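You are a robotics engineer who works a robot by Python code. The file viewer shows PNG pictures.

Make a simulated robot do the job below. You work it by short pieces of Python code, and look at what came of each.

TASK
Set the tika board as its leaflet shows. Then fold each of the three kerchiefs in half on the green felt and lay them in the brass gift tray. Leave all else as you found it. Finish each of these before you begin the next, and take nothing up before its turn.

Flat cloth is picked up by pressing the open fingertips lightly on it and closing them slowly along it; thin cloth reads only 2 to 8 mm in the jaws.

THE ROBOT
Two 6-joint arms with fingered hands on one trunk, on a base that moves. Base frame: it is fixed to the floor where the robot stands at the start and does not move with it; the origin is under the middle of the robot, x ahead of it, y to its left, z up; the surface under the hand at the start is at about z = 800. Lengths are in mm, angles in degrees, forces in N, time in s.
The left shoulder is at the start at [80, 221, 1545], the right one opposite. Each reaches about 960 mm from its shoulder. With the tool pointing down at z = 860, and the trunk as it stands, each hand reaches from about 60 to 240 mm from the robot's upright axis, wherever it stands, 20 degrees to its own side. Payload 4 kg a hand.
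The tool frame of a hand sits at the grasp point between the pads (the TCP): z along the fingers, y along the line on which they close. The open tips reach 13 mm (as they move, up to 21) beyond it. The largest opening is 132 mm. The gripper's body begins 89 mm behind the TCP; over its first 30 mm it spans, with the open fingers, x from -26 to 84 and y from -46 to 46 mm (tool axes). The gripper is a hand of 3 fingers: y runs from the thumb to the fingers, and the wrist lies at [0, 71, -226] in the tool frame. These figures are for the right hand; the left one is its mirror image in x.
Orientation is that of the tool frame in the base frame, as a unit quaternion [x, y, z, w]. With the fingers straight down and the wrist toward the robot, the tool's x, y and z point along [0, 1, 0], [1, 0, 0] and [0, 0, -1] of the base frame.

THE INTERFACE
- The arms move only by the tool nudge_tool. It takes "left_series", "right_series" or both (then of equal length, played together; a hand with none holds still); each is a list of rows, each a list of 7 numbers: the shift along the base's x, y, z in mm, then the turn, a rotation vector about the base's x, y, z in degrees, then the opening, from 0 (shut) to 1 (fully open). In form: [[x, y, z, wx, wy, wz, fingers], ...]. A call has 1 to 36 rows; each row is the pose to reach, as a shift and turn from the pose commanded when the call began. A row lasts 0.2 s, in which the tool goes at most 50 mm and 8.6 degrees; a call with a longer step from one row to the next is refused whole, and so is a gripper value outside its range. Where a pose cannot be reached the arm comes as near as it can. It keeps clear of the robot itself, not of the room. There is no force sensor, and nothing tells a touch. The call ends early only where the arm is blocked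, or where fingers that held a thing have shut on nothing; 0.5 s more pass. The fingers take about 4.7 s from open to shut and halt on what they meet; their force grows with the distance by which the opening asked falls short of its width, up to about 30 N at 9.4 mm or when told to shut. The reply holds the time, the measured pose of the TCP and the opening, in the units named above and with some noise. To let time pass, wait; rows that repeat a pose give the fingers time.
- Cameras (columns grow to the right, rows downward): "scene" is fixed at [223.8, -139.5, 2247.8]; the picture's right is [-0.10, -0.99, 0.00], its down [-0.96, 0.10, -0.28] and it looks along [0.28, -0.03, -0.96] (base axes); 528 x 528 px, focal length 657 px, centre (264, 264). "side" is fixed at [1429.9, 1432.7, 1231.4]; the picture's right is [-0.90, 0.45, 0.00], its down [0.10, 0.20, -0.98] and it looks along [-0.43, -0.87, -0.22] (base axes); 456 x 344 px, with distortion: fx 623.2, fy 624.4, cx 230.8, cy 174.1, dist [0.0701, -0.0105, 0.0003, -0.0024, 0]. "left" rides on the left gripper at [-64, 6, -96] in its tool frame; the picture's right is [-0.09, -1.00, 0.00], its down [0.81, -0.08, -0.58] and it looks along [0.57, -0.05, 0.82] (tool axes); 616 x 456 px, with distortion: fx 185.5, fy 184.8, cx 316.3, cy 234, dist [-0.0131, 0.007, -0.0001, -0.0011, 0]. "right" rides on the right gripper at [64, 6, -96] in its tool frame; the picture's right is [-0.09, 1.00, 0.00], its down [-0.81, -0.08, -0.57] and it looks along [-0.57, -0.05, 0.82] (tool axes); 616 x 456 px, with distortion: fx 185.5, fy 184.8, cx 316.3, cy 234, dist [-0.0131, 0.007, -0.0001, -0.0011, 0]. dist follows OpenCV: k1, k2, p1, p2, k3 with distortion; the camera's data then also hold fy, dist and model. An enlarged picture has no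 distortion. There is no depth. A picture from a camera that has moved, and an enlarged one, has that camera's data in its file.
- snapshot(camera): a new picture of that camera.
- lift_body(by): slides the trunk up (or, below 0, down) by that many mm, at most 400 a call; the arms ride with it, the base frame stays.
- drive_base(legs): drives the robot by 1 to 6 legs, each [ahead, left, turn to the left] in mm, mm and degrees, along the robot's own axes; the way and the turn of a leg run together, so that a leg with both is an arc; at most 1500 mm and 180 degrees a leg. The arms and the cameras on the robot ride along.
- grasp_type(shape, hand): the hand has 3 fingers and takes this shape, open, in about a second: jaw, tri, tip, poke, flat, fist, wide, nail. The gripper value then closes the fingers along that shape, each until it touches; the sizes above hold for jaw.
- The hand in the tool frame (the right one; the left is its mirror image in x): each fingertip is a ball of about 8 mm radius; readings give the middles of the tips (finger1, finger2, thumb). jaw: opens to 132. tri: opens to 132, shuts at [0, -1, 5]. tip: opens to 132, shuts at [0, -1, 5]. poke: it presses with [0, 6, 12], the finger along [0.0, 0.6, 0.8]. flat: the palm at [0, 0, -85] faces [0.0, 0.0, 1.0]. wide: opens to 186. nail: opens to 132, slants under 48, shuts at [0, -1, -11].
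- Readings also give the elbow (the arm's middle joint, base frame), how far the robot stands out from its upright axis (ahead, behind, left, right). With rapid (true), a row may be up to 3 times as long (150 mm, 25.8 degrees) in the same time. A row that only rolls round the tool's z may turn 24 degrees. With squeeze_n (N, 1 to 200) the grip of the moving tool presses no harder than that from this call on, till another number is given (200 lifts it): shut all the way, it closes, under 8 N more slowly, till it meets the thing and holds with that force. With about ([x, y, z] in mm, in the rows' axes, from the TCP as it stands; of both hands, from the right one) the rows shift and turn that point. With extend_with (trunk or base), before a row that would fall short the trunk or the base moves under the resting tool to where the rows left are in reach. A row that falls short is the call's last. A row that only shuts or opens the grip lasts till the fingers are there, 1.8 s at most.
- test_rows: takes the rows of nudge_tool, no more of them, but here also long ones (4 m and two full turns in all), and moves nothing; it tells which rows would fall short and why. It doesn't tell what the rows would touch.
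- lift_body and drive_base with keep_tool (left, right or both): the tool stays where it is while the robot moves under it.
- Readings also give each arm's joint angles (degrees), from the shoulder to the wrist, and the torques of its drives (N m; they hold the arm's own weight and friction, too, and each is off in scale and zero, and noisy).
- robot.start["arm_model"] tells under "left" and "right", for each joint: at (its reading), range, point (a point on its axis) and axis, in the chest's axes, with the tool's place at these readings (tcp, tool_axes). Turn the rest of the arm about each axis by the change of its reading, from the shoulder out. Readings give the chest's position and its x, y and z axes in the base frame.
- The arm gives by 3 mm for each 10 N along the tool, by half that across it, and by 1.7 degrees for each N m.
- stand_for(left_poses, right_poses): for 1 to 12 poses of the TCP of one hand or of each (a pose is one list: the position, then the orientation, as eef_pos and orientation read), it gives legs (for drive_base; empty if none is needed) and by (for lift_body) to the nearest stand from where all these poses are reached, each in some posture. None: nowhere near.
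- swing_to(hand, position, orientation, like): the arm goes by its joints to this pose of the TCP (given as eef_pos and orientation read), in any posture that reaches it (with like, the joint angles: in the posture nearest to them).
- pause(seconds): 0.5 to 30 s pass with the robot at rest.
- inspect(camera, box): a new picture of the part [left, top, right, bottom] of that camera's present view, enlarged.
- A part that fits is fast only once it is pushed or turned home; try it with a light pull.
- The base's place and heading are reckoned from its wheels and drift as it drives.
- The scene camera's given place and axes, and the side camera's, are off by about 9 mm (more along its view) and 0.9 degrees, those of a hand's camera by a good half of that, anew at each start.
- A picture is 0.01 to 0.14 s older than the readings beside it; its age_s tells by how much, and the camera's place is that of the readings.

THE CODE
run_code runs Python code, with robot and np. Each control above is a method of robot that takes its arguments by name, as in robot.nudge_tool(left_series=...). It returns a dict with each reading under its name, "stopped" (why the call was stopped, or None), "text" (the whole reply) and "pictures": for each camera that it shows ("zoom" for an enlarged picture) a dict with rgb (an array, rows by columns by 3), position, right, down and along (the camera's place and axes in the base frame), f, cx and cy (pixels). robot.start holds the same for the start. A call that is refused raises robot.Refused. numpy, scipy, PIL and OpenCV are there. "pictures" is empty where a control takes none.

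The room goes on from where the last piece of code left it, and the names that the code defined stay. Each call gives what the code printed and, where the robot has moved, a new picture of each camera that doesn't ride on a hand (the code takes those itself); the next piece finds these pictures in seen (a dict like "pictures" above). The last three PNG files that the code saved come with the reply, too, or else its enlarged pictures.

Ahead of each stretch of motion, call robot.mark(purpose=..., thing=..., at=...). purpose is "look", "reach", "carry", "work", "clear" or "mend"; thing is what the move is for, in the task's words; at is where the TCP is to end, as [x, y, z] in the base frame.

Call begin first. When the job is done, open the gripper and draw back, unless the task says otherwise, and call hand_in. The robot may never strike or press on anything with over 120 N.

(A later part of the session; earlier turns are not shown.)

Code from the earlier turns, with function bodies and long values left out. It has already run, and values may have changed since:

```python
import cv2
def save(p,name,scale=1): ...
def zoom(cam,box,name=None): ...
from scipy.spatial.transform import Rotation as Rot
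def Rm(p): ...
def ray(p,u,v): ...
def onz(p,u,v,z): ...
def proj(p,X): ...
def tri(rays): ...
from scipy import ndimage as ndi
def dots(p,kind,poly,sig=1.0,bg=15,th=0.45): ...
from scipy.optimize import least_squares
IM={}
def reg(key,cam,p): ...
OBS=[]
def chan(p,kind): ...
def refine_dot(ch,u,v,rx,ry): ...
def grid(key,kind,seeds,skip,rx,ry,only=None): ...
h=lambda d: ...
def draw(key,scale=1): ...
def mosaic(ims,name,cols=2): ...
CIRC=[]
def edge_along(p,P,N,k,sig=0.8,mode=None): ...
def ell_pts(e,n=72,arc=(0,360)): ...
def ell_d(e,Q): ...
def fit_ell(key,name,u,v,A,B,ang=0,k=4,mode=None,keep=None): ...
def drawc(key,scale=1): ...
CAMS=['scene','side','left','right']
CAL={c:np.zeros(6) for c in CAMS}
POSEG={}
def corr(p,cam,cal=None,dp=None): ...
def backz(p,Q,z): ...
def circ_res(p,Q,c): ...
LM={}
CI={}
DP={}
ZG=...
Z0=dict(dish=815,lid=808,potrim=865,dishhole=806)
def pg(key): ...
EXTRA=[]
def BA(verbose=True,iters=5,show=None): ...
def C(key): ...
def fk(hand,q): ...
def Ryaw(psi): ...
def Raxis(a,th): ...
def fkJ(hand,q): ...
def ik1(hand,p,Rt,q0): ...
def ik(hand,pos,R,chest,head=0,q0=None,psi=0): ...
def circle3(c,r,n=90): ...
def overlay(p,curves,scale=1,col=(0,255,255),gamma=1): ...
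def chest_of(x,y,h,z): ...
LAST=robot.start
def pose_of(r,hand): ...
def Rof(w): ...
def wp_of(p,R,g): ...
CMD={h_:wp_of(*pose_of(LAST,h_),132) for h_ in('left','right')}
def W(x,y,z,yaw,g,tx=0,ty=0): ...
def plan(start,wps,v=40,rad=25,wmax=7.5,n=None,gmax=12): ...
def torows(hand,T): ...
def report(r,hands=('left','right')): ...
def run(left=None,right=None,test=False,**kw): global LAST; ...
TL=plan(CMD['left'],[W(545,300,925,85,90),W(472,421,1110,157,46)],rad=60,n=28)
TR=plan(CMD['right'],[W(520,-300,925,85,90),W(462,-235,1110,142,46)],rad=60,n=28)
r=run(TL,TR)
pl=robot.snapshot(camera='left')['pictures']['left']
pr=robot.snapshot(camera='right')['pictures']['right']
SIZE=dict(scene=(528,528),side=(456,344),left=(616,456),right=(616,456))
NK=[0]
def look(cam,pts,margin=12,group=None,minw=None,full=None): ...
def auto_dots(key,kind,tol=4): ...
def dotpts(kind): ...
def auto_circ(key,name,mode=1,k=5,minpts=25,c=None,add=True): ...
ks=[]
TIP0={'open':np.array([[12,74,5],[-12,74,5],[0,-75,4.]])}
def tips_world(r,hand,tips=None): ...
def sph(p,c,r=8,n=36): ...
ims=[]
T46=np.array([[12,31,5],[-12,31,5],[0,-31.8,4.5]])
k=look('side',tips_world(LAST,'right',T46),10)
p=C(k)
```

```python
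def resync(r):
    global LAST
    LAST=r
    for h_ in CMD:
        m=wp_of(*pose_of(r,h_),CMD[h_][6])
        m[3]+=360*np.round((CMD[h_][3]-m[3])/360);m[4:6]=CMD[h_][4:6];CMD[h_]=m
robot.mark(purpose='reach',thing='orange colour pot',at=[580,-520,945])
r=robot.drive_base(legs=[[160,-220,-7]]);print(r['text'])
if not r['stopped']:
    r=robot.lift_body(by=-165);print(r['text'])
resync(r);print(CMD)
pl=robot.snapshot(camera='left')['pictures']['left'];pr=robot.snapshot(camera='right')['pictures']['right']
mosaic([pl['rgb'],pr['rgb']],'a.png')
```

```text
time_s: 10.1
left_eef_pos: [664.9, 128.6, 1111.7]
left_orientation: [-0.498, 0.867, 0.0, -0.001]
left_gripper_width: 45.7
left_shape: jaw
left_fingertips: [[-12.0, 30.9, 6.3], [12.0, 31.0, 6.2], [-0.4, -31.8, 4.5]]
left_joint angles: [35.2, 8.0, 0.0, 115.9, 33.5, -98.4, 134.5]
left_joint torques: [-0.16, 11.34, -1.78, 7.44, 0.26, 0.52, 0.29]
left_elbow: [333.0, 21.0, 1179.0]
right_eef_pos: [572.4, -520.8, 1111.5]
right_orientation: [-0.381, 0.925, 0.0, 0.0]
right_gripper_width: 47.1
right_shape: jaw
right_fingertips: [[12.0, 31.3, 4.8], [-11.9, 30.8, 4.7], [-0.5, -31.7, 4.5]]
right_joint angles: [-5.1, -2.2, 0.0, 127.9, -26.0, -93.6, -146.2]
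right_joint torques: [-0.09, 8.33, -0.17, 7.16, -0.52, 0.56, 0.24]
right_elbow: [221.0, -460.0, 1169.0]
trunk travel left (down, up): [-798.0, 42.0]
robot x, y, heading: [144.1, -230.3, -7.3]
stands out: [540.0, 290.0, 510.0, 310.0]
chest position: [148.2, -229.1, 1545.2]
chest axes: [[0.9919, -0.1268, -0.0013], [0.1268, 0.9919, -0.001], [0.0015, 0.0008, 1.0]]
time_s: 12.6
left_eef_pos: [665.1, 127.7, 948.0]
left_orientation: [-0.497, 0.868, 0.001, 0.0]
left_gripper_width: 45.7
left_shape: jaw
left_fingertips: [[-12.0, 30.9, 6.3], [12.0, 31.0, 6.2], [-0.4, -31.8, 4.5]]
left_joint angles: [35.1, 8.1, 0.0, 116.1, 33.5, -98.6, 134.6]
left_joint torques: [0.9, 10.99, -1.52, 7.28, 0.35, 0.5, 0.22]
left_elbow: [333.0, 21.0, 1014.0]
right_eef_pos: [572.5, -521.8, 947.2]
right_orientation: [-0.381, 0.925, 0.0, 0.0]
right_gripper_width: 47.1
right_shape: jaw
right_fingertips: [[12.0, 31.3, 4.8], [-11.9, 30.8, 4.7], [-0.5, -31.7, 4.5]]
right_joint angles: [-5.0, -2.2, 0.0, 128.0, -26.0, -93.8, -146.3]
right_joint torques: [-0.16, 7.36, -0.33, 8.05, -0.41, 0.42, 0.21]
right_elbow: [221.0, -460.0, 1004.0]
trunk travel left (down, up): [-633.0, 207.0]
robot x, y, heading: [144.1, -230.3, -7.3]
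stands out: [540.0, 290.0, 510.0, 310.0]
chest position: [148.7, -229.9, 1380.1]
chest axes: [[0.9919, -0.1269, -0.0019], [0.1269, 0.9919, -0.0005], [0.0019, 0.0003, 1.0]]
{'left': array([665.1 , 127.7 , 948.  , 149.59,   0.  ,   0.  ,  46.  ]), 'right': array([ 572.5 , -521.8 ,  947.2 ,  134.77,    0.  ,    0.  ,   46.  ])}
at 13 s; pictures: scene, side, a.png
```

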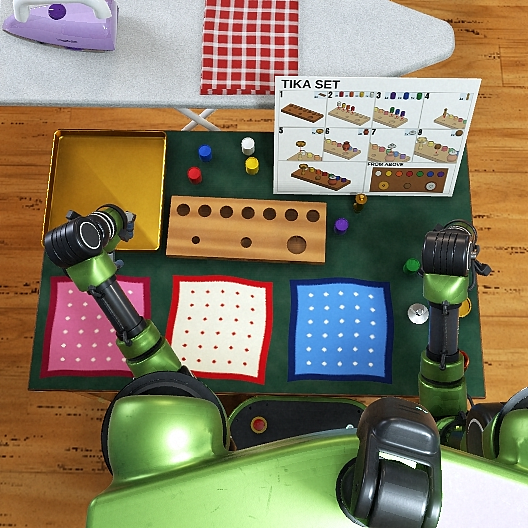

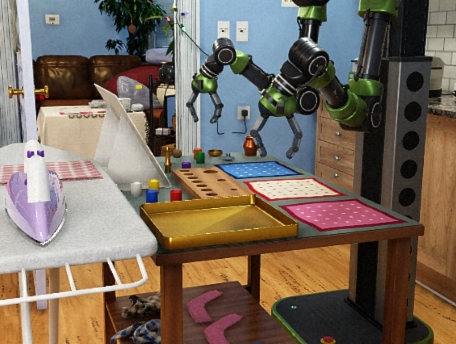

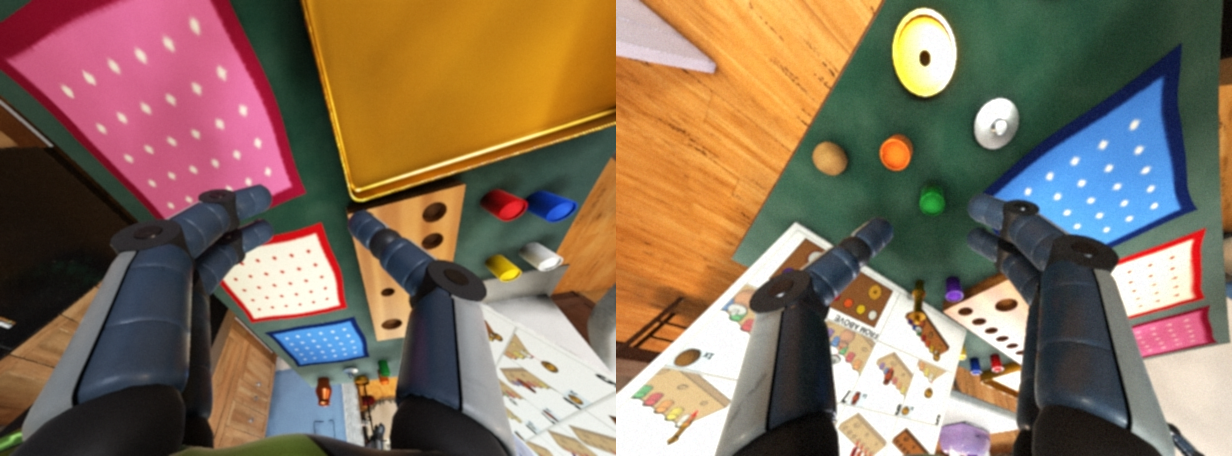

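```python
EPOCH={g:0 for g in DP};CUR=[1];ODO={0:np.zeros(3)}
ZPRIOR=[801.9,.7]
def BA(verbose=True,iters=4,show=None):
    cnt={}
    for k,l,u,v,s in OBS: cnt.setdefault(l,set()).add(pg(k) or IM[k][0])
    obs=[o for o in OBS if len(cnt[o[1]])>1 or o[1][0]=='b' and o[1][1].isupper()]
    lms=sorted({o[1] for o in obs}); cis=sorted({c[1] for c in CIRC}); pgs=sorted({pg(o[0]) for o in obs+CIRC}-{None})
    V={}
    for c in CAMS: V['cal',c]=CAL[c].copy()
    for g in pgs: V['dp',g]=DP.get(g,np.zeros(6)).copy();EPOCH.setdefault(g,CUR[0])
    for e in ODO: V['odo',e]=ODO[e].copy()
    for l in lms: V['L',l]=LM[l].copy()
    for c in cis: V['C',c]=CI[c].copy()
    off={};n=0
    for k,v in V.items(): off[k]=n;n+=len(v)
    F=[]
    def camkeys(k): return [('cal',IM[k][0])]+([('dp',pg(k))] if pg(k) else [])
    cache={}
    def cam(k,a):
        key=(k,)+tuple(x.tobytes() for x in a)
        if key not in cache: cache[key]=corr(IM[k][1],IM[k][0],a[0],a[1] if len(a)>1 else None)
        return cache[key]
    for c in CAMS: F.append(('prior'+c,[('cal',c)],lambda a,c=c:a[0]/([12,12,12,1,1,1] if c in('scene','side') else [3,3,4,.35,.35,.35]),False))
    gpos={pg(k):np.array(IM[k][1]['position']) for k in IM if pg(k)}
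    def odo(o,P): return np.r_[Raxis([0,0,1],o[2])@P-P+[o[0],o[1],0],0,0,o[2]]
    for g in pgs:
        if EPOCH[g]==CUR[0]: F.append(('dp'+g,[('dp',g)],lambda a:a[0]/[.5,.5,.5,.1,.1,.1],False))
        else: F.append(('dp'+g,[('dp',g),('odo',EPOCH[g])],lambda a,g=g:(a[0]-odo(a[1],gpos[g]))/[.6,.6,.6,.1,.1,.1],False))
    for e in ODO: F.append(('odo',[('odo',e)],lambda a:a[0]/[20,20,2],False))
    for k,l,u,v,s in obs: F.append(('pt '+k,[('L',l)]+camkeys(k),lambda a,k=k,u=u,v=v,s=s:(proj(cam(k,a[1:]),a[0])[0]-[u,v])/s,True))
    for k,l,Q in CIRC: F.append(('c '+k+' '+l,[('C',l)]+camkeys(k),lambda a,k=k,Q=Q:circ_res(cam(k,a[1:]),Q[::3],a[0]),True))
    def same(name,keys,i,s):
        keys=[k for k in keys if k in V]
        if len(keys)>1: F.append((name,keys,lambda a:(np.array([x[i] for x in a])-np.mean([x[i] for x in a]))/s,False))
    same('top',[('C',n) for n in ZG['top']]+[('L',n) for n in('bFL','bNL','bFR','bNR')],2,.05)
    same('potz',[('C',n) for n in ZG['pot']],2,.1);same('potr',[('C',n) for n in ZG['pot']],3,.1)
    dk=[('L',l) for l in lms if l[:4] in('pink','blue','crea') and l[-1].isdigit()];same('dots',dk,2,.5)
    F.append(('zprior',dk[::9],lambda a:np.array([(np.mean([x[2] for x in a])-ZPRIOR[0])/ZPRIOR[1]]),False))
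    for n_ in('bNR','bFR','bNL'):
        for i in(0,1): same('bb',[('L',n_),('L',n_+'b')],i,.1)
    for n_ in Z0:
        if ('C',n_) in V: F.append(('weak',[('C',n_)],lambda a,n_=n_:np.array([(a[0][2]-Z0[n_])/5]),False))
    F+=EXTRA
    for it in range(iters):
        H=np.eye(n)*1e-6;g=np.zeros(n);stat={};cost=0
        for name,keys,fn,rob in F:
            a=[V[k] for k in keys];r=fn(a);J=[];idx=[]
            for i,k in enumerate(keys):
                for j in range(len(a[i])):
                    b=list(a);b[i]=a[i].copy();b[i][j]+=1e-3;J.append((fn(b)-r)/1e-3);idx.append(off[k]+j)
            J=np.array(J).T;w=1/(1+(r/2.5)**2) if rob and it>0 else np.ones(len(r))
            H[np.ix_(idx,idx)]+=J.T@(J*w[:,None]);g[idx]+=J.T@(r*w);stat.setdefault(name,[]).extend(r);cost+=(w*r*r).sum()
        dx=-np.linalg.solve(H,g)
        for k in V: V[k]=V[k]+dx[off[k]:off[k]+len(V[k])]
    sd=np.sqrt(np.diag(np.linalg.inv(H)))
    for (t,k),v in V.items(): {'cal':CAL,'dp':DP,'L':LM,'C':CI,'odo':ODO}[t][k]=v
    if verbose:
        print('cost',round(cost,1),'step',np.abs(dx).max().round(3),{k:round(float(np.sqrt(np.mean(np.square(v)))),2) for k,v in stat.items() if np.sqrt(np.mean(np.square(v)))>.8})
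        for k,v in V.items():
            if k not in dk and (show is None or k[0] in('cal','odo') or k[1] in show or (k[0]=='dp' and k[1].endswith('@'+str(LAST['time_s'])))): print(k[1],v,sd[off[k]:off[k]+len(v)])
        print('dots z',np.mean([V[k][2] for k in dk]).round(2))
Z0.update(dish=819.3,lid=811,potrim=870,dishhole=813.7)
ks=[]
for cam,kinds in(('left',('pink','cream','blue')),('right',('blue','cream'))):
    for kind in kinds:
        k=look(cam,dotpts(kind),10);print(k,kind,auto_dots(k,kind));ks.append(k)
BA(show=['orange','h3'])
k=look('right',np.array([CI[n][:3] for n in('orange','green')]),22);print(auto_circ(k,'orange',-1,3),auto_circ(k,'green',-1,3));ks.append(k)
k=look('right',circle3(CI['dish'],30),6);print(auto_circ(k,'dishhole',1,5),auto_circ(k,'dish',-1,8));ks.append(k)
k=look('left',np.array([CI[n][:3] for n in('h1','h2','hp')]),22);print([auto_circ(k,n,1,4) for n in('h1','h2','hp','hn')]);ks.append(k)
k=look('left',np.array([CI[n][:3] for n in('red','blue','white','yellow')]),22);print([auto_circ(k,n,-1,3) for n in('red','blue')]);ks.append(k)
mosaic([draw(k) for k in ks[:5]]+[drawc(k) for k in ks[5:]],'a.png',3)
BA(show=list(CI))
```

```text
left#17 pink (25, array([ 0.19, -0.77]))
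left#18 cream (28, array([ 0.52, -0.52]))
left#19 blue (30, array([ 0.87, -0.11]))
right#20 blue (19, array([ 1.53, -1.  ]))
right#21 cream (15, array([ 1.53, -1.68]))
cost 151.2 step 0.006 {'priorleft': 0.97, 'priorright': 1.07, 'c side_pots white': 1.4, 'c side_pots blue': 1.19, 'c side_pots red': 1.33}
scene [-4.23  3.3  -0.76  0.27 -0.44 -0.15] [2.13 2.55 1.49 0.09 0.08 0.06]
side [-0.27  4.41  9.67  0.15 -0.31 -0.44] [2.27 0.88 1.87 0.02 0.07 0.04]
left [3.39 4.05 3.82 0.23 0.05 0.38] [0.57 0.59 0.74 0.07 0.08 0.08]
right [ 0.96 -1.45  4.07 -0.12  0.37 -0.72] [0.45 0.57 0.71 0.07 0.07 0.07]
left@12.6 [ 0.11  0.05 -0.01 -0.01  0.01  0.01] [0.47 0.45 0.37 0.07 0.07 0.07]
right@12.6 [-0.1  -0.04 -0.02  0.03  0.02  0.04] [0.48 0.45 0.41 0.06 0.08 0.07]
0 [ 0.49 -1.32  0.06] [0.7  0.89 0.07]
h3 [770.05 -91.48 827.43  15.56] [0.59 0.58 0.69 0.08]
orange [ 581.08 -561.77  837.42   15.07] [0.7  0.58 0.71 0.06]
dots z 802.06
(70, array([-0.04, -0.12])) (72, array([ 0.  , -0.08]))
(72, array([-0.09, -0.04])) (33, array([-0.94,  0.14]))
[(72, array([-0.06,  0.11])), (72, array([-0.08,  0.05])), (72, array([-0.06, -0.4 ])), (72, array([-0.07, -0.19]))]
[(66, array([ 0.1 , -0.16])), (69, array([ 0.09, -0.06]))]
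cost 168.8 step 0.001 {'priorleft': 0.97, 'priorright': 1.07, 'c side_pots white': 1.4, 'c side_pots blue': 1.22, 'c side_pots red': 1.36}
scene [-3.95  3.52 -0.86  0.28 -0.44 -0.15] [1.93 1.49 1.46 0.05 0.07 0.06]
side [-0.14  4.38  9.64  0.15 -0.32 -0.44] [2.22 0.82 1.82 0.02 0.07 0.03]
left [3.4  4.07 3.82 0.23 0.04 0.38] [0.56 0.58 0.74 0.07 0.08 0.07]
right [ 0.96 -1.5   4.11 -0.13  0.38 -0.72] [0.45 0.55 0.69 0.07 0.07 0.07]
left@12.6 [ 0.11  0.01 -0.04 -0.01  0.02  0.  ] [0.47 0.45 0.36 0.07 0.07 0.07]
right@12.6 [-0.09 -0.01 -0.04  0.02  0.03  0.04] [0.48 0.45 0.35 0.06 0.08 0.07]
0 [ 0.39 -1.32  0.06] [0.68 0.87 0.06]
blue [925.44 -52.84 837.42  15.04] [0.63 0.66 0.69 0.05]
dish [ 501.57 -587.51  821.48   26.99] [0.68 0.58 0.77 0.07]
dishhole [ 501.58 -587.5   813.88    5.51] [0.67 0.57 0.71 0.03]
green [ 599.04 -496.26  837.43   15.04] [0.62 0.52 0.69 0.04]
h1 [784.79   7.47 827.4   15.47] [0.61 0.61 0.67 0.06]
h2 [777.39 -42.02 827.4   15.47] [0.59 0.59 0.67 0.06]
h3 [769.97 -91.52 827.41  15.56] [0.58 0.57 0.67 0.08]
h4 [ 762.58 -140.98  827.41   15.56] [0.57 0.56 0.67 0.08]
h5 [ 755.19 -190.45  827.41   15.55] [0.56 0.54 0.67 0.08]
h6 [ 747.77 -239.91  827.41   15.51] [0.55 0.53 0.67 0.07]
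h7 [ 740.36 -289.37  827.4    15.49] [0.56 0.52 0.67 0.04]
hn [ 691.36 -130.37  827.41   12.82] [0.55 0.54 0.67 0.07]
hp [ 674.31 -244.1   827.41   22.42] [0.54 0.51 0.67 0.06]
hs [708.41 -16.56 827.41   9.52] [0.59 0.58 0.67 0.07]
lid [ 493.19 -497.16  811.     23.08] [1.15 1.39 5.   0.11]
orange [ 580.96 -561.86  837.41   15.06] [0.65 0.55 0.69 0.04]
potrim [ 375.61 -550.98  870.     20.97] [0.89 1.64 5.   0.11]
purple [ 710.02 -350.95  837.44   15.02] [0.57 0.51 0.69 0.04]
red [870.26 -24.27 837.45  15.09] [0.62 0.63 0.69 0.05]
white [ 933.66 -156.4   837.42   15.04] [0.62 0.64 0.69 0.07]
yellow [ 881.86 -161.31  837.48   15.02] [0.6  0.61 0.69 0.06]
dots z 802.02
at 13 s; pictures: a.png
```

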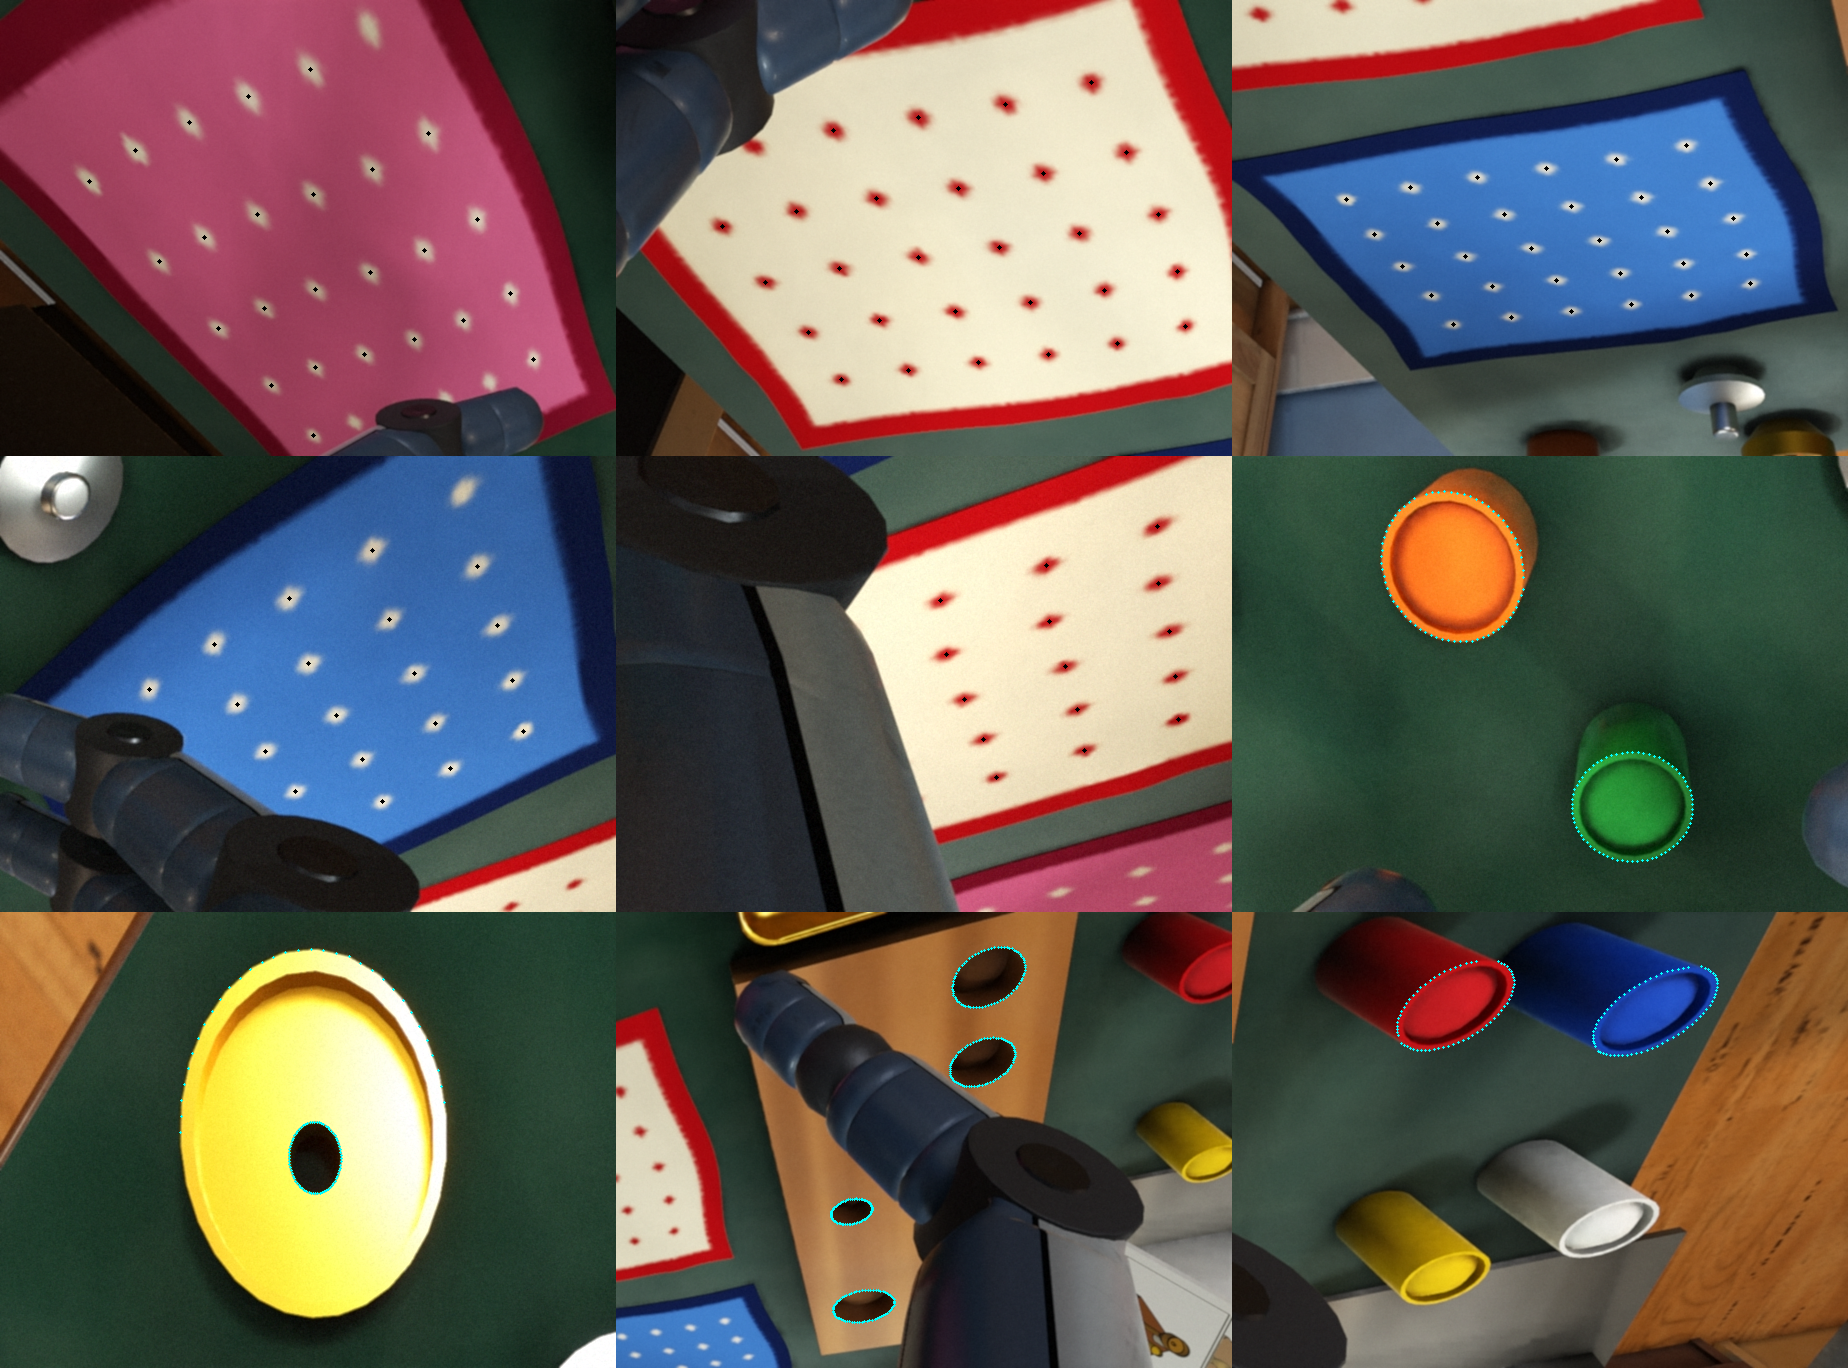

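```python
def ydir(psi): return np.array([np.cos(np.radians(psi)),np.sin(np.radians(psi))])
def go(hand,wps,v=40,rad=25,n=None,**kw): return run(**{hand:plan(CMD[hand],wps,v=v,rad=rad,n=n)},**kw)
def meas(hand): 
    m=wp_of(*pose_of(LAST,hand),LAST[hand+'_gripper_width']);m[3]+=360*np.round((CMD[hand][3]-m[3])/360);return m
def grip(hand,mm,sq=None,extra=0):
    w=CMD[hand].copy();w[6]=mm;kw={} if sq is None else dict(squeeze_n=sq)
    r=run(**{hand:np.array([w]*(1+extra))},**kw);print('tips',r[hand+'_fingertips']);return r
c=CI['orange'][:2]-1.5*ydir(135)
robot.mark(purpose='reach',thing='orange colour pot',at=[*c,832.5])
go('right',[W(*c,885,135,46),W(*c,832.5,135,46)],v=25,rad=30)
k=look('right',circle3(CI['orange'],25),15);p=C(k);print(auto_circ(k,'orange',-1,5,add=False))
mosaic([overlay(p,[circle3(CI['orange'],15),circle3(CI['orange']-[0,0,36,0],15)])],'a.png',1)
```

```text
t 14.9 stopped None
right meas [ 581.7  -562.6   831.4   134.77    0.11    0.04   47.1 ] err [-0.32  0.32 -1.1  -0.23  0.11  0.04] q [   2.   -6.    0.  112.  -23.  -73. -144.] tq [0.45, 6.45, -0.52, 8.4, -0.5, 0.45, 0.17]
(71, array([ 0.16, -0.08]))
at 15 s; pictures: scene, side, a.png
```

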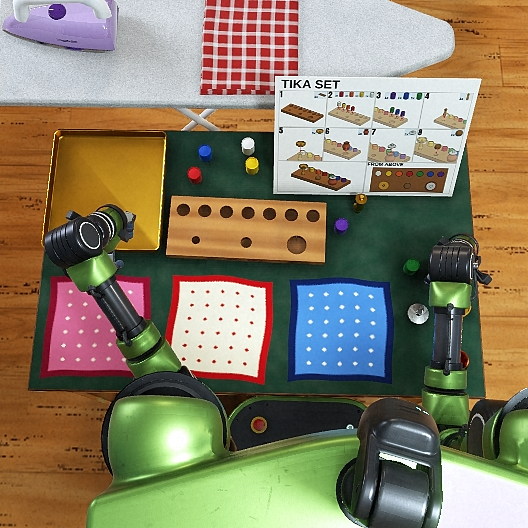

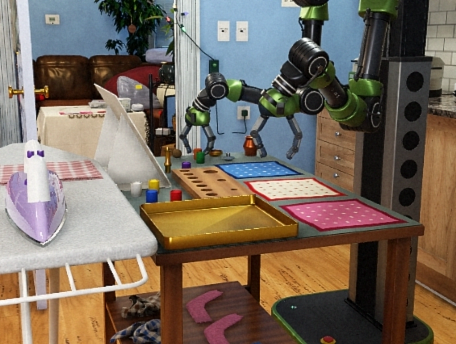

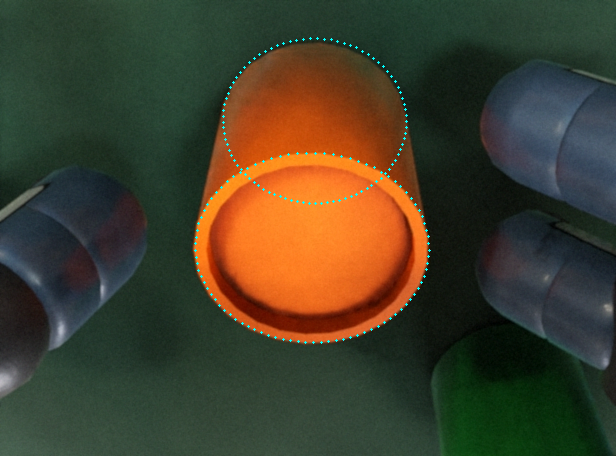

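```python
grip('right',0,sq=10)
k=look('right',circle3(CI['orange'],25),15);p=C(k);print(auto_circ(k,'orange',-1,8,add=False))
k2=look('side',circle3(CI['orange'],25),5);p2=C(k2)
mosaic([overlay(q,[circle3(CI['orange'],15,40),circle3(CI['orange']-[0,0,36,0],15,40)],s_) for q,s_ in((p,1),(p2,1.3))],'a.png',2)
```

```text
t 17.0 stopped None
right meas [ 581.8  -562.6   831.3   134.77    0.     -0.     25.  ] err [-0.22  0.32 -1.2  -0.23  0.   -0.  ] q [   2.   -6.    0.  112.  -23.  -73. -144.] tq [-0.4, 6.91, -0.6, 8.81, -0.44, 0.43, 0.16]
tips [[12.3, 20.1, 5.5], [-11.7, 19.9, 4.8], [0.3, -18.8, 2.7]]
None
at 17 s; pictures: scene, side, a.png
```

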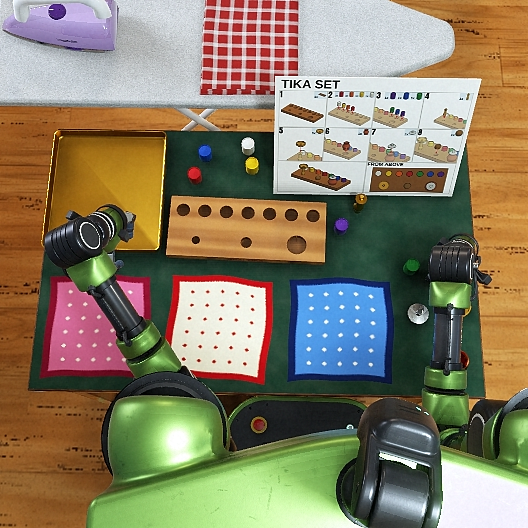

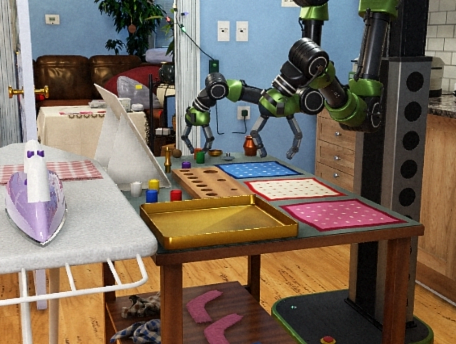

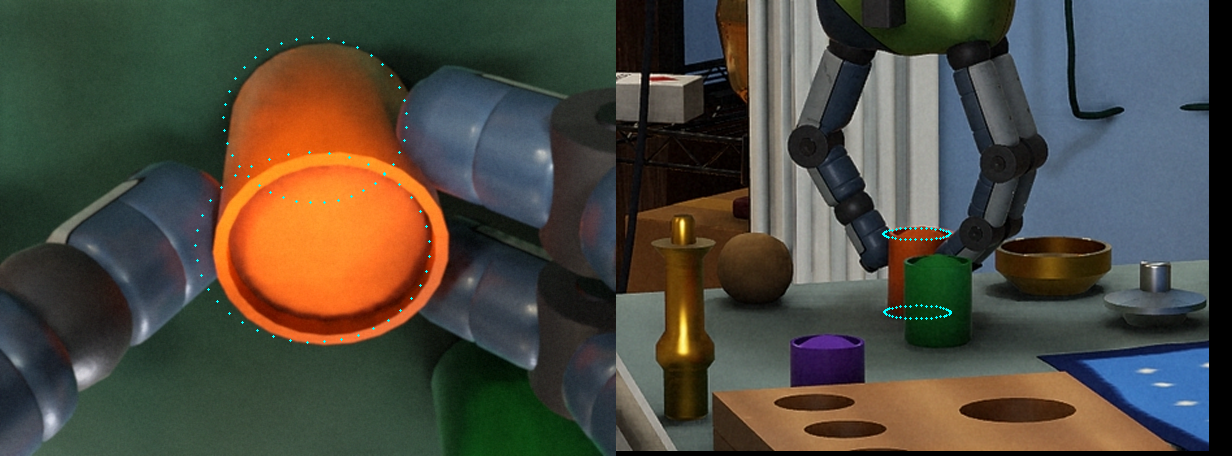

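```python
def axisR(t): return Rot.from_rotvec(np.radians([t[0],t[1],0])).as_matrix()
def feat_pts(x,feats,p,n=60):
    # x: base centre + tilt; returns 3D points, 3D tangents, outward dirs
    R=axisR(x[3:5]);cam=R.T@(p['position']-x[:3]);a0=np.arctan2(cam[1],cam[0]);D=np.hypot(cam[0],cam[1]);P=[];T=[];O=[];ID=[]
    for i,f in enumerate(feats):
        if f[0]=='c':
            _,h_,r,lo,hi=f;a=a0+np.radians(np.linspace(lo,hi,max(6,int(n*(hi-lo)/360))));e=np.c_[np.cos(a),np.sin(a),0*a]
            P.append(e*r+[0,0,h_]);T.append(np.c_[-e[:,1],e[:,0],0*a]);O.append(e);ID+=[i]*len(a)
        else:
            _,h0,r0,h1,r1=f;t=np.linspace(0,1,12);hh=h0+(h1-h0)*t;rr=r0+(r1-r0)*t;sl=(r1-r0)/(h1-h0)
            ca=np.clip((r0+sl*(cam[2]-h0))/D,-1,1)
            for s in(1,-1):
                a=a0+s*np.arccos(ca);e=np.array([np.cos(a),np.sin(a),0]);P.append(np.outer(rr,e)+np.outer(hh,[0,0,1]));T.append(np.tile(e*sl+[0,0,1],(12,1)));O.append(np.tile(e,(12,1)));ID+=[i]*12
    return np.vstack(P)@R.T+x[:3],np.vstack(T)@R.T,np.vstack(O)@R.T,np.array(ID)
def feat_img(x,feats,p):
    P,T,O,ID=feat_pts(x,feats,p);uv=proj(p,P);t=proj(p,P+.1*T)-uv;N=np.c_[t[:,1],-t[:,0]];N/=np.linalg.norm(N,axis=1)[:,None]+1e-12
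    return uv,N,ID
def search(im,uv,N,k):
    t=np.arange(-k,k+.01,.25);xs=uv[:,0,None]+N[:,0,None]*t;ys=uv[:,1,None]+N[:,1,None]*t
    ok=(xs.min(1)>1)&(ys.min(1)>1)&(xs.max(1)<im.shape[1]-2)&(ys.max(1)<im.shape[0]-2)
    prof=np.stack([ndi.map_coordinates(im[...,c],[ys,xs],order=1,mode='nearest') for c in range(3)],-1)
    g=ndi.gaussian_filter1d(np.linalg.norm(np.gradient(prof,axis=1),axis=2),2.5,axis=1)*4;i=g.argmax(1);s=g.max(1)
    ok&=(i>0)&(i<len(t)-1)&(s>2.5);return uv+N*t[i][:,None],ok,s
def fit_rev(x0,views,ks=(8,5,3,2.5),prior=(5,5,5,5,5),name=None,verbose=True):
    # views: list of (picture, feats, kscale)
    x=np.array(x0,float);x0=x.copy();ims=[ndi.gaussian_filter(v[0]['rgb'].astype(float),(.9,.9,0)) for v in views]
    for k in ks:
        E=[]
        for (p,fe,sc),im in zip(views,ims):
            uv,N,ID=feat_img(x,fe,p);E.append(search(im,uv,N,max(2,k*sc)))
        def res(x):
            r=[]
            for (p,fe,sc),(Q,ok,s) in zip(views,E):
                uv,N,ID=feat_img(x,fe,p);r.append(((Q-uv)*N).sum(1)[ok])
            return np.concatenate(r+[(x-x0)/np.array(prior)])
        f=least_squares(res,x,loss='cauchy',f_scale=max(.7,k/5));x=f.x
    sd=np.sqrt(np.diag(np.linalg.pinv(f.jac.T@f.jac)));out=[]
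    for (p,fe,sc),(Q,ok,s) in zip(views,E):
        uv,N,ID=feat_img(x,fe,p);r=((Q-uv)*N).sum(1);g=ok&(np.abs(r)<1.5);sc_=616/p['rgb'].shape[1]
        im=cv2.resize((255*(p['rgb']/255.)**.75).astype(np.uint8),None,fx=sc_,fy=sc_,interpolation=cv2.INTER_CUBIC)
        for q,gg in zip(uv,g): cv2.circle(im,(int(round((q[0]+.5)*sc_-.5)),int(round((q[1]+.5)*sc_-.5))),1,(0,255,255) if gg else (255,0,255),-1)
        out.append(im)
        if verbose: print('  inliers',[(int(g[ID==i].sum()),int((ID==i).sum()),round(float(np.mean(r[g&(ID==i)])),2) if (g&(ID==i)).any() else None) for i in range(len(fe))])
    if verbose: print('fit',x,'sd',sd)
    return x,out
kpre=f'right#{NK[0]-2}';kpost=f'right#{NK[0]-1}'
for hb in(.5,1,1.5,2):
    POT=[('c',36,15.04,-180,180),('l',3,15.04,33,15.04),('c',hb,15.04,-70,70)]
    x,im0=fit_rev(np.r_[CI['orange'][:3]-[0,0,36],0,0],[(C(kpre),POT,1)],ks=(5,3,2.5))
POT=[('c',36,15.04,-180,180),('l',3,15.04,33,15.04),('c',1.5,15.04,-70,70)]
x,im1=fit_rev(np.r_[CI['orange'][:3]-[0,0,36]+np.r_[ydir(135),0],-1.8,-1.8],[(C(kpost),POT,1)])
mosaic(im0+im1,'a.png')
```

```text
inliers [(60, 60, 0.04), (19, 24, -0.07), (23, 23, 0.19)]
fit [ 581.61 -561.61  801.11    0.31   -0.52] sd [0.09 0.09 0.12 0.14 0.13]
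  inliers [(60, 60, 0.04), (24, 24, 0.16), (23, 23, 0.17)]
fit [ 581.42 -561.74  801.23    0.17   -0.31] sd [0.09 0.08 0.11 0.12 0.12]
  inliers [(60, 60, 0.04), (24, 24, 0.08), (23, 23, 0.15)]
fit [ 581.22 -561.88  801.36    0.04   -0.12] sd [0.07 0.06 0.11 0.11 0.11]
  inliers [(60, 60, 0.02), (24, 24, 0.05), (23, 23, 0.1)]
fit [ 581.03 -562.02  801.46   -0.11    0.09] sd [0.07 0.06 0.1  0.1  0.11]
  inliers [(60, 60, -0.07), (16, 24, 0.06), (22, 23, -0.02)]
fit [ 580.38 -560.68  801.7    -1.03   -1.56] sd [0.07 0.06 0.1  0.11 0.11]
at 17 s; pictures: a.png
```

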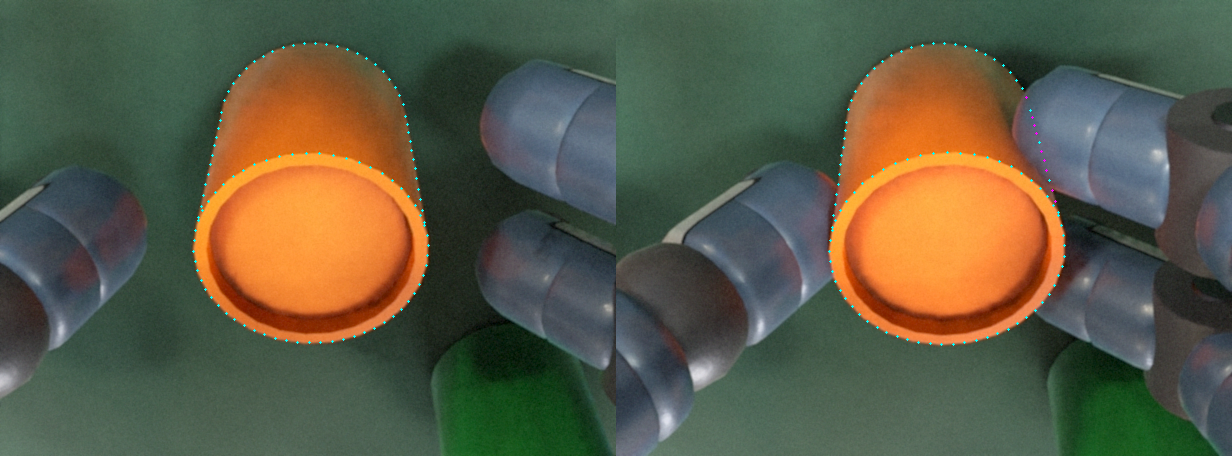

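```python
POT=[('c',36,15.04,-180,180),('l',3,15.04,33,15.04),('c',1.8,15.04,-70,70)]
INH={}
def set_inhand(hand,x):
    m=meas(hand);R=Rof(m);INH[hand]=(R.T@(x[:3]-m[:3]),R.T@axisR(x[3:5])[:,2]);print('in hand',INH[hand])
def obj_now(hand):
    m=meas(hand);R=Rof(m);b,a=INH[hand];a=R@a
    return np.r_[m[:3]+R@b,np.degrees(-a[1]),np.degrees(a[0])]
def hand_for(hand,base,yaw,g=0):
    b,a=INH[hand];a0=Ryaw(yaw)@a;w=W(0,0,0,yaw,g,np.degrees(a0[1]),np.degrees(-a0[0]));w[:3]=np.array(base)-Rof(w)@b;return w
def up(w,dz=0,z=None,g=None):
    w=np.array(w,float).copy();w[2]=w[2]+dz if z is None else z
    if g is not None: w[6]=g
    return w
def hole_edges(key,name,x=None,feats=None,k=8,c=None):
    # fit visible part of a hole rim (dark inside, wood outside)
    p=C(key);c=(CI[name] if c is None else c).copy();c0=c.copy();im=ndi.gaussian_filter(p['rgb'].astype(float),(1,1,0))
    for kk in(k,k/2,2.5):
        P=proj(p,circle3(c,c[3],97))[:-1];P2=proj(p,circle3(c,c[3]+.2,97))[:-1];T=np.roll(P,-1,0)-np.roll(P,1,0);N=np.c_[T[:,1],-T[:,0]];N/=np.linalg.norm(N,axis=1)[:,None];N*=np.sign((N*(P2-P)).sum(1))[:,None]
        Q,ok,s=search(im,P,N,kk)
        g=lambda d:np.stack([ndi.map_coordinates(im[...,c_],(Q+d*N).T[::-1],order=1,mode='nearest') for c_ in range(3)],1)
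        a,b=g(-4),g(4);ok&=(b.sum(1)>a.sum(1)*1.25)&(b[:,0]>b[:,2]*1.1)&(a[:,0]>=a[:,2])
        if ok.sum()<12: return None,Q[:0]
        Q=Q[ok];f=least_squares(lambda x:circ_res(p,Q,np.r_[x,c[2:]]),c[:2],loss='cauchy',f_scale=max(.7,kk/5));c[:2]=f.x
    Q=Q[np.abs(f.fun)<1.5];return (c-c0)[:2],Q
def check(hand,feats,hole,others=(),side=None,ks=(8,5,3,2.5),H=36,R=18):
    x0=obj_now(hand);hc=CI[hole]
    k=look(hand,np.vstack([circle3(x0[:3]+[0,0,H],R),circle3(x0[:3],R),circle3(hc,hc[3])]),6);views=[(C(k),feats,1)]
    k2=look('side',np.vstack([circle3(x0[:3]+[0,0,H],R),circle3(hc,hc[3])]),5)
    x,ims=fit_rev(x0,views,ks=ks);print('moved in hand',x-x0);set_inhand(hand,x)
    d,Q=hole_edges(k,hole);print('hole',hole,d,len(Q))
    for u,v in Q: cv2.circle(ims[0],(int(u),int(v)),1,(255,255,0),-1)
    ds=[]
    for o in others:
        ko=look(hand,circle3(CI[o],CI[o][3]),8);do,Qo=hole_edges(ko,o);print('  other',o,do,len(Qo))
        if do is not None and len(Qo)>50: ds.append(do)
    p2=C(k2);ims.append(overlay(p2,[feat_pts(x,feats,p2,30)[0][::2],circle3(hc,hc[3],20)],1.35,gamma=.75));mosaic(ims,'a.png')
    return x,d,ds
x,_=fit_rev(x,[(C(kpost),POT,1)],ks=(3,2.5));set_inhand('right',x)
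w=hand_for('right',CI['h3'][:3]+[0,0,10],168)
robot.mark(purpose='carry',thing='orange colour pot',at=list(w[:3]-[0,0,24]))
go('right',[up(CMD['right'],z=900),up(w,z=900),w],v=42,rad=35)
x,d,ds=check('right',POT,'h3',('h4','h5','hn'))
print('off',x[:3]-CI['h3'][:3])
```

```text
inliers [(60, 60, -0.06), (16, 24, 0.11), (22, 23, -0.05)]
fit [ 580.26 -560.76  801.78   -1.1    -1.46] sd [0.08 0.06 0.11 0.11 0.11]
in hand (array([-0.2 ,  2.39, 29.52]), array([ 0.  ,  0.03, -1.  ]))
t 21.8 stopped None
right meas [773.1  -92.1  865.5  167.98   0.2    1.93  23.6 ] err [-0.1   0.18 -1.33 -0.02  0.08  0.11] q [ -44.   46.    0.   42.  -31.  -64. -123.] tq [0.23, 22.04, -0.71, 8.25, -0.48, 0.13, 0.06]
  inliers [(60, 60, -0.07), (18, 24, -0.03), (22, 23, -0.16)]
fit [770.04 -90.81 835.72  -0.11   0.44] sd [0.06 0.07 0.1  0.1  0.11]
moved in hand [ 0.23  0.49 -0.36 -0.19  0.33]
in hand (array([-0.74,  2.26, 29.87]), array([ 0.  ,  0.03, -1.  ]))
hole h3 [-0.21  0.06] 45
  other h4 [-0.26  0.05] 85
  other h5 [-0.3   0.08] 51
  other hn [-0.25  0.07] 71
off [0.07 0.72 8.32]
at 22 s; pictures: scene, side, a.png
```

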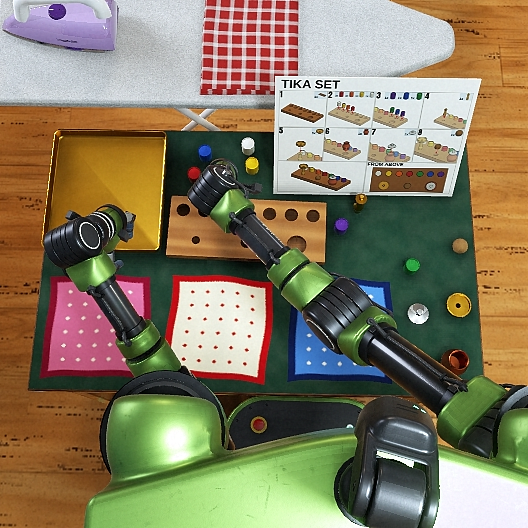

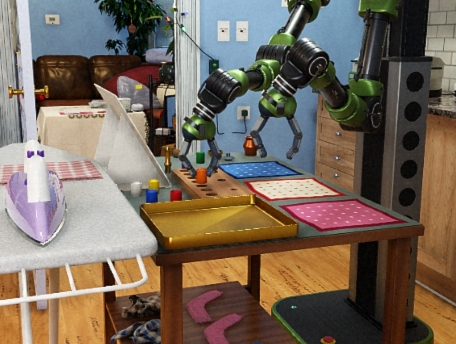

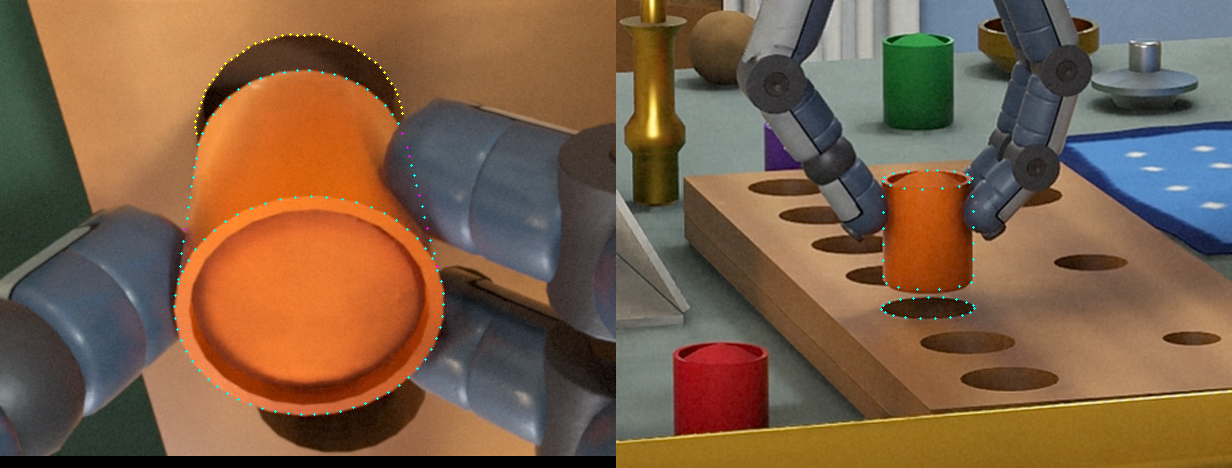

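```python
def aligned(hand,x,target_xy,tiltfix=True):
    # commanded pose that puts the object's base over target_xy, upright, at its present height
    m=meas(hand);w=CMD[hand].copy()
    if tiltfix:
        w[4:6]-=x[3:5];m2=m.copy();m2[4:6]-=x[3:5];b=m2[:3]+Rof(m2)@INH[hand][0]
    else: b=x[:3]
    w[:2]+=np.array(target_xy)-b[:2];w[2]+=x[2]-b[2];return w
def insert(hand,x,target_xy,zfloor,over=1.5,v=5,first=3):
    w=aligned(hand,x,target_xy);return go(hand,[up(w,-first),up(w,zfloor-x[2]-over)],v=v,rad=2)
insert('right',x,CI['h3'][:2]+[-.25,.06],813.4)
POTIN=[('c',36,15.04,-180,180),('l',17,15.04,33,15.04)]
print('expected',obj_now('right'))
x,d,ds=check('right',POTIN,'h3',('h4','hn'))
print('off',x[:3]-CI['h3'][:3])
```

```text
t 23.7 stopped None
right meas [773.4  -92.3  842.9  167.98   0.08   1.54  23.6 ] err [ 0.74  0.69 -0.13 -0.02 -0.15  0.15] q [ -44.   47.    0.   35.  -33.  -59. -120.] tq [0.07, 21.79, -0.93, 8.15, -0.62, 0.21, 0.26]
expected [770.54 -91.07 813.1   -0.23   0.04]
  inliers [(59, 60, -0.04), (16, 24, -0.01)]
fit [770.39 -90.81 813.33   0.01   0.1 ] sd [0.15 0.21 0.15 0.22 0.23]
moved in hand [-0.15  0.26  0.23  0.24  0.06]
in hand (array([-0.96,  2.47, 29.64]), array([ 0.  ,  0.02, -1.  ]))
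hole h3 [-0.28  0.17] 21
  other h4 [-0.34  0.14] 78
  other hn [-0.46  0.17] 60
off [  0.42   0.71 -14.07]
at 24 s; pictures: scene, side, a.png
```

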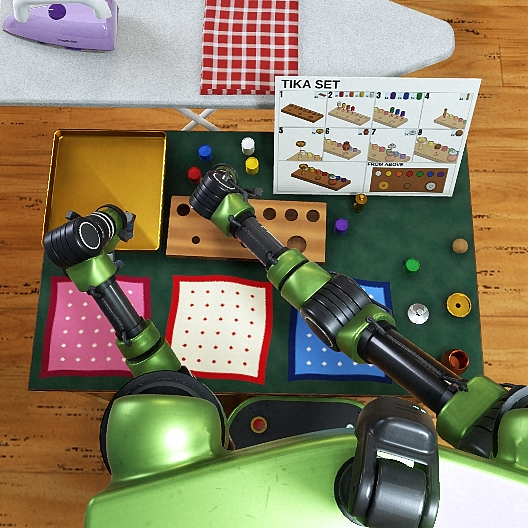

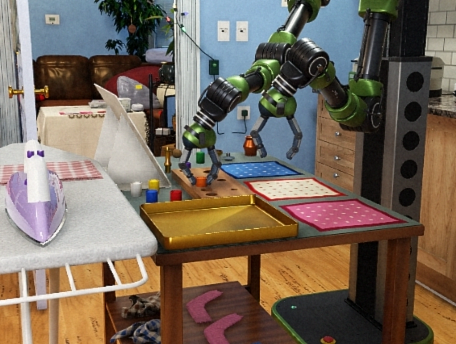

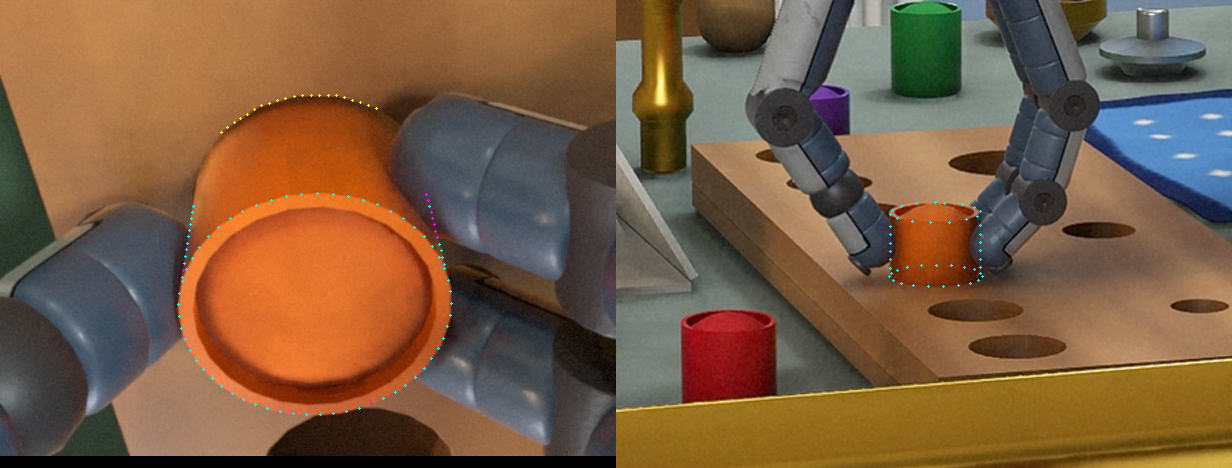

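```python
ims=[]
for n_ in('h5','hn','hp'):
    k=look('right',circle3(CI[n_],CI[n_][3]),8);p=C(k);c=CI[n_][:3]+[-.3,.15,0]
    ims.append(overlay(p,[circle3(c-[0,0,d_],CI[n_][3],30) for d_ in(0,14)],1,gamma=.45))
k=look('scene',np.array([CI['h6'][:3],CI['h7'][:3]]),5);p=C(k)
ims.append(overlay(p,[circle3(CI[n_][:3]-[0,0,14],CI[n_][3],20) for n_ in('h6','h7')],1,gamma=.45))
mosaic(ims,'a.png')
```

```text
at 24 s; pictures: a.png
```

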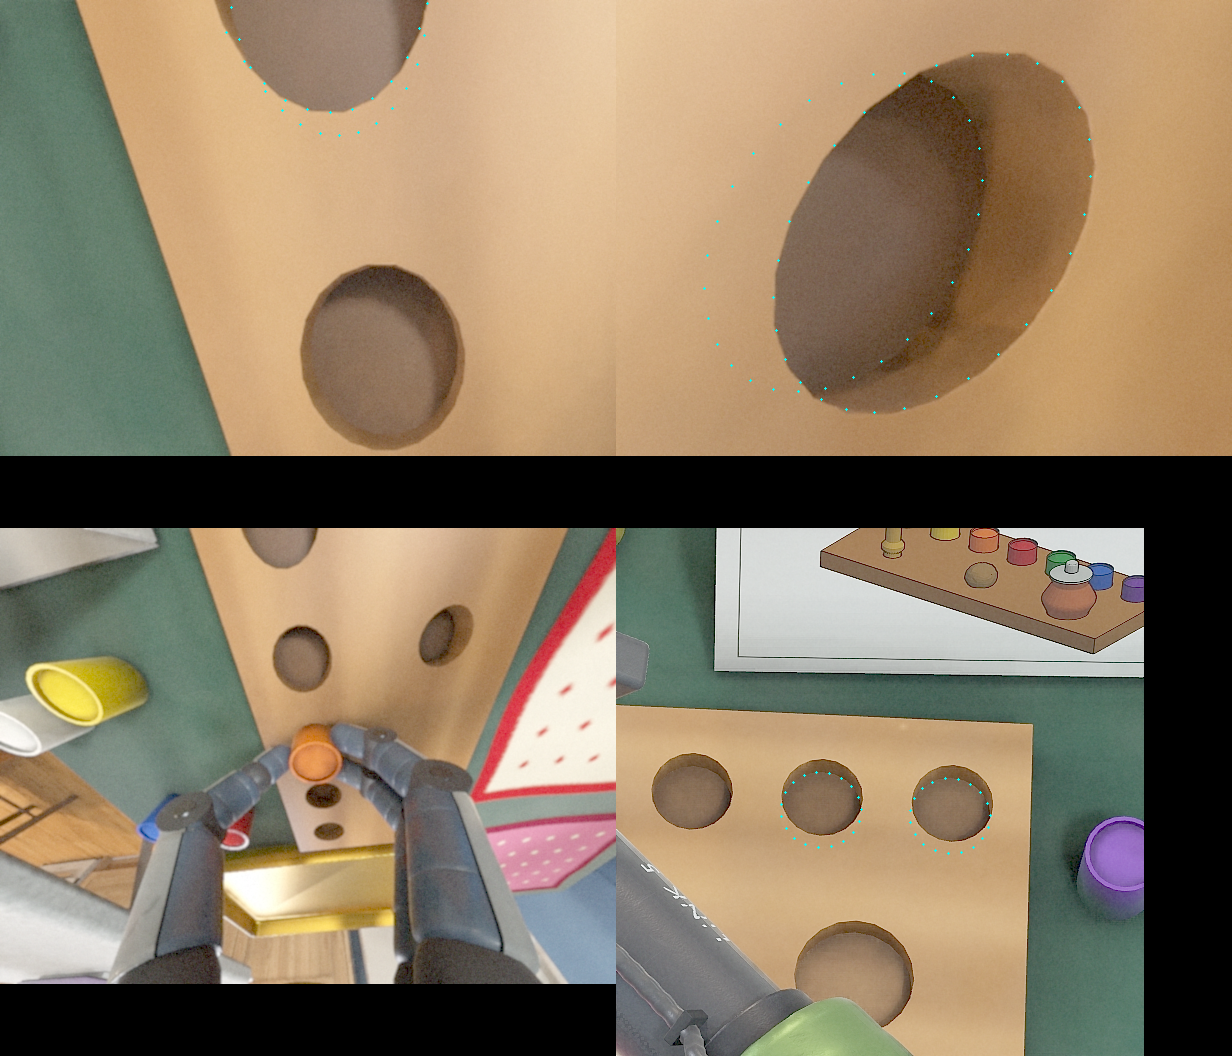

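```python
robot.mark(purpose='work',thing='orange colour pot',at=list(meas('right')[:3]))
w0=CMD['right'].copy()
go('right',[up(w0,-4.5)],v=3)
x,d,ds=check('right',POTIN,'h3',('h4',))
print('off',x[:3]-CI['h3'][:3])
```

```text
t 24.7 stopped None
right meas [773.5  -92.4  842.1  167.98   0.22   1.36  23.8 ] err [ 0.84  0.59  3.57 -0.02 -0.01 -0.02] q [ -44.   48.    0.   34.  -33.  -59. -120.] tq [0.8, 18.14, -0.91, 6.2, -0.54, 0.19, 0.12]
  inliers [(58, 60, -0.04), (15, 24, 0.12)]
fit [770.42 -90.92 813.24   0.01   0.11] sd [0.14 0.2  0.14 0.22 0.22]
moved in hand [-0.16 -0.08  0.72 -0.14  0.19]
in hand (array([-0.84,  2.62, 28.93]), array([ 0.  ,  0.02, -1.  ]))
hole h3 [-0.23  0.07] 20
  other h4 [-0.33  0.07] 82
off [  0.45   0.6  -14.16]
at 25 s; pictures: scene, side, a.png
```

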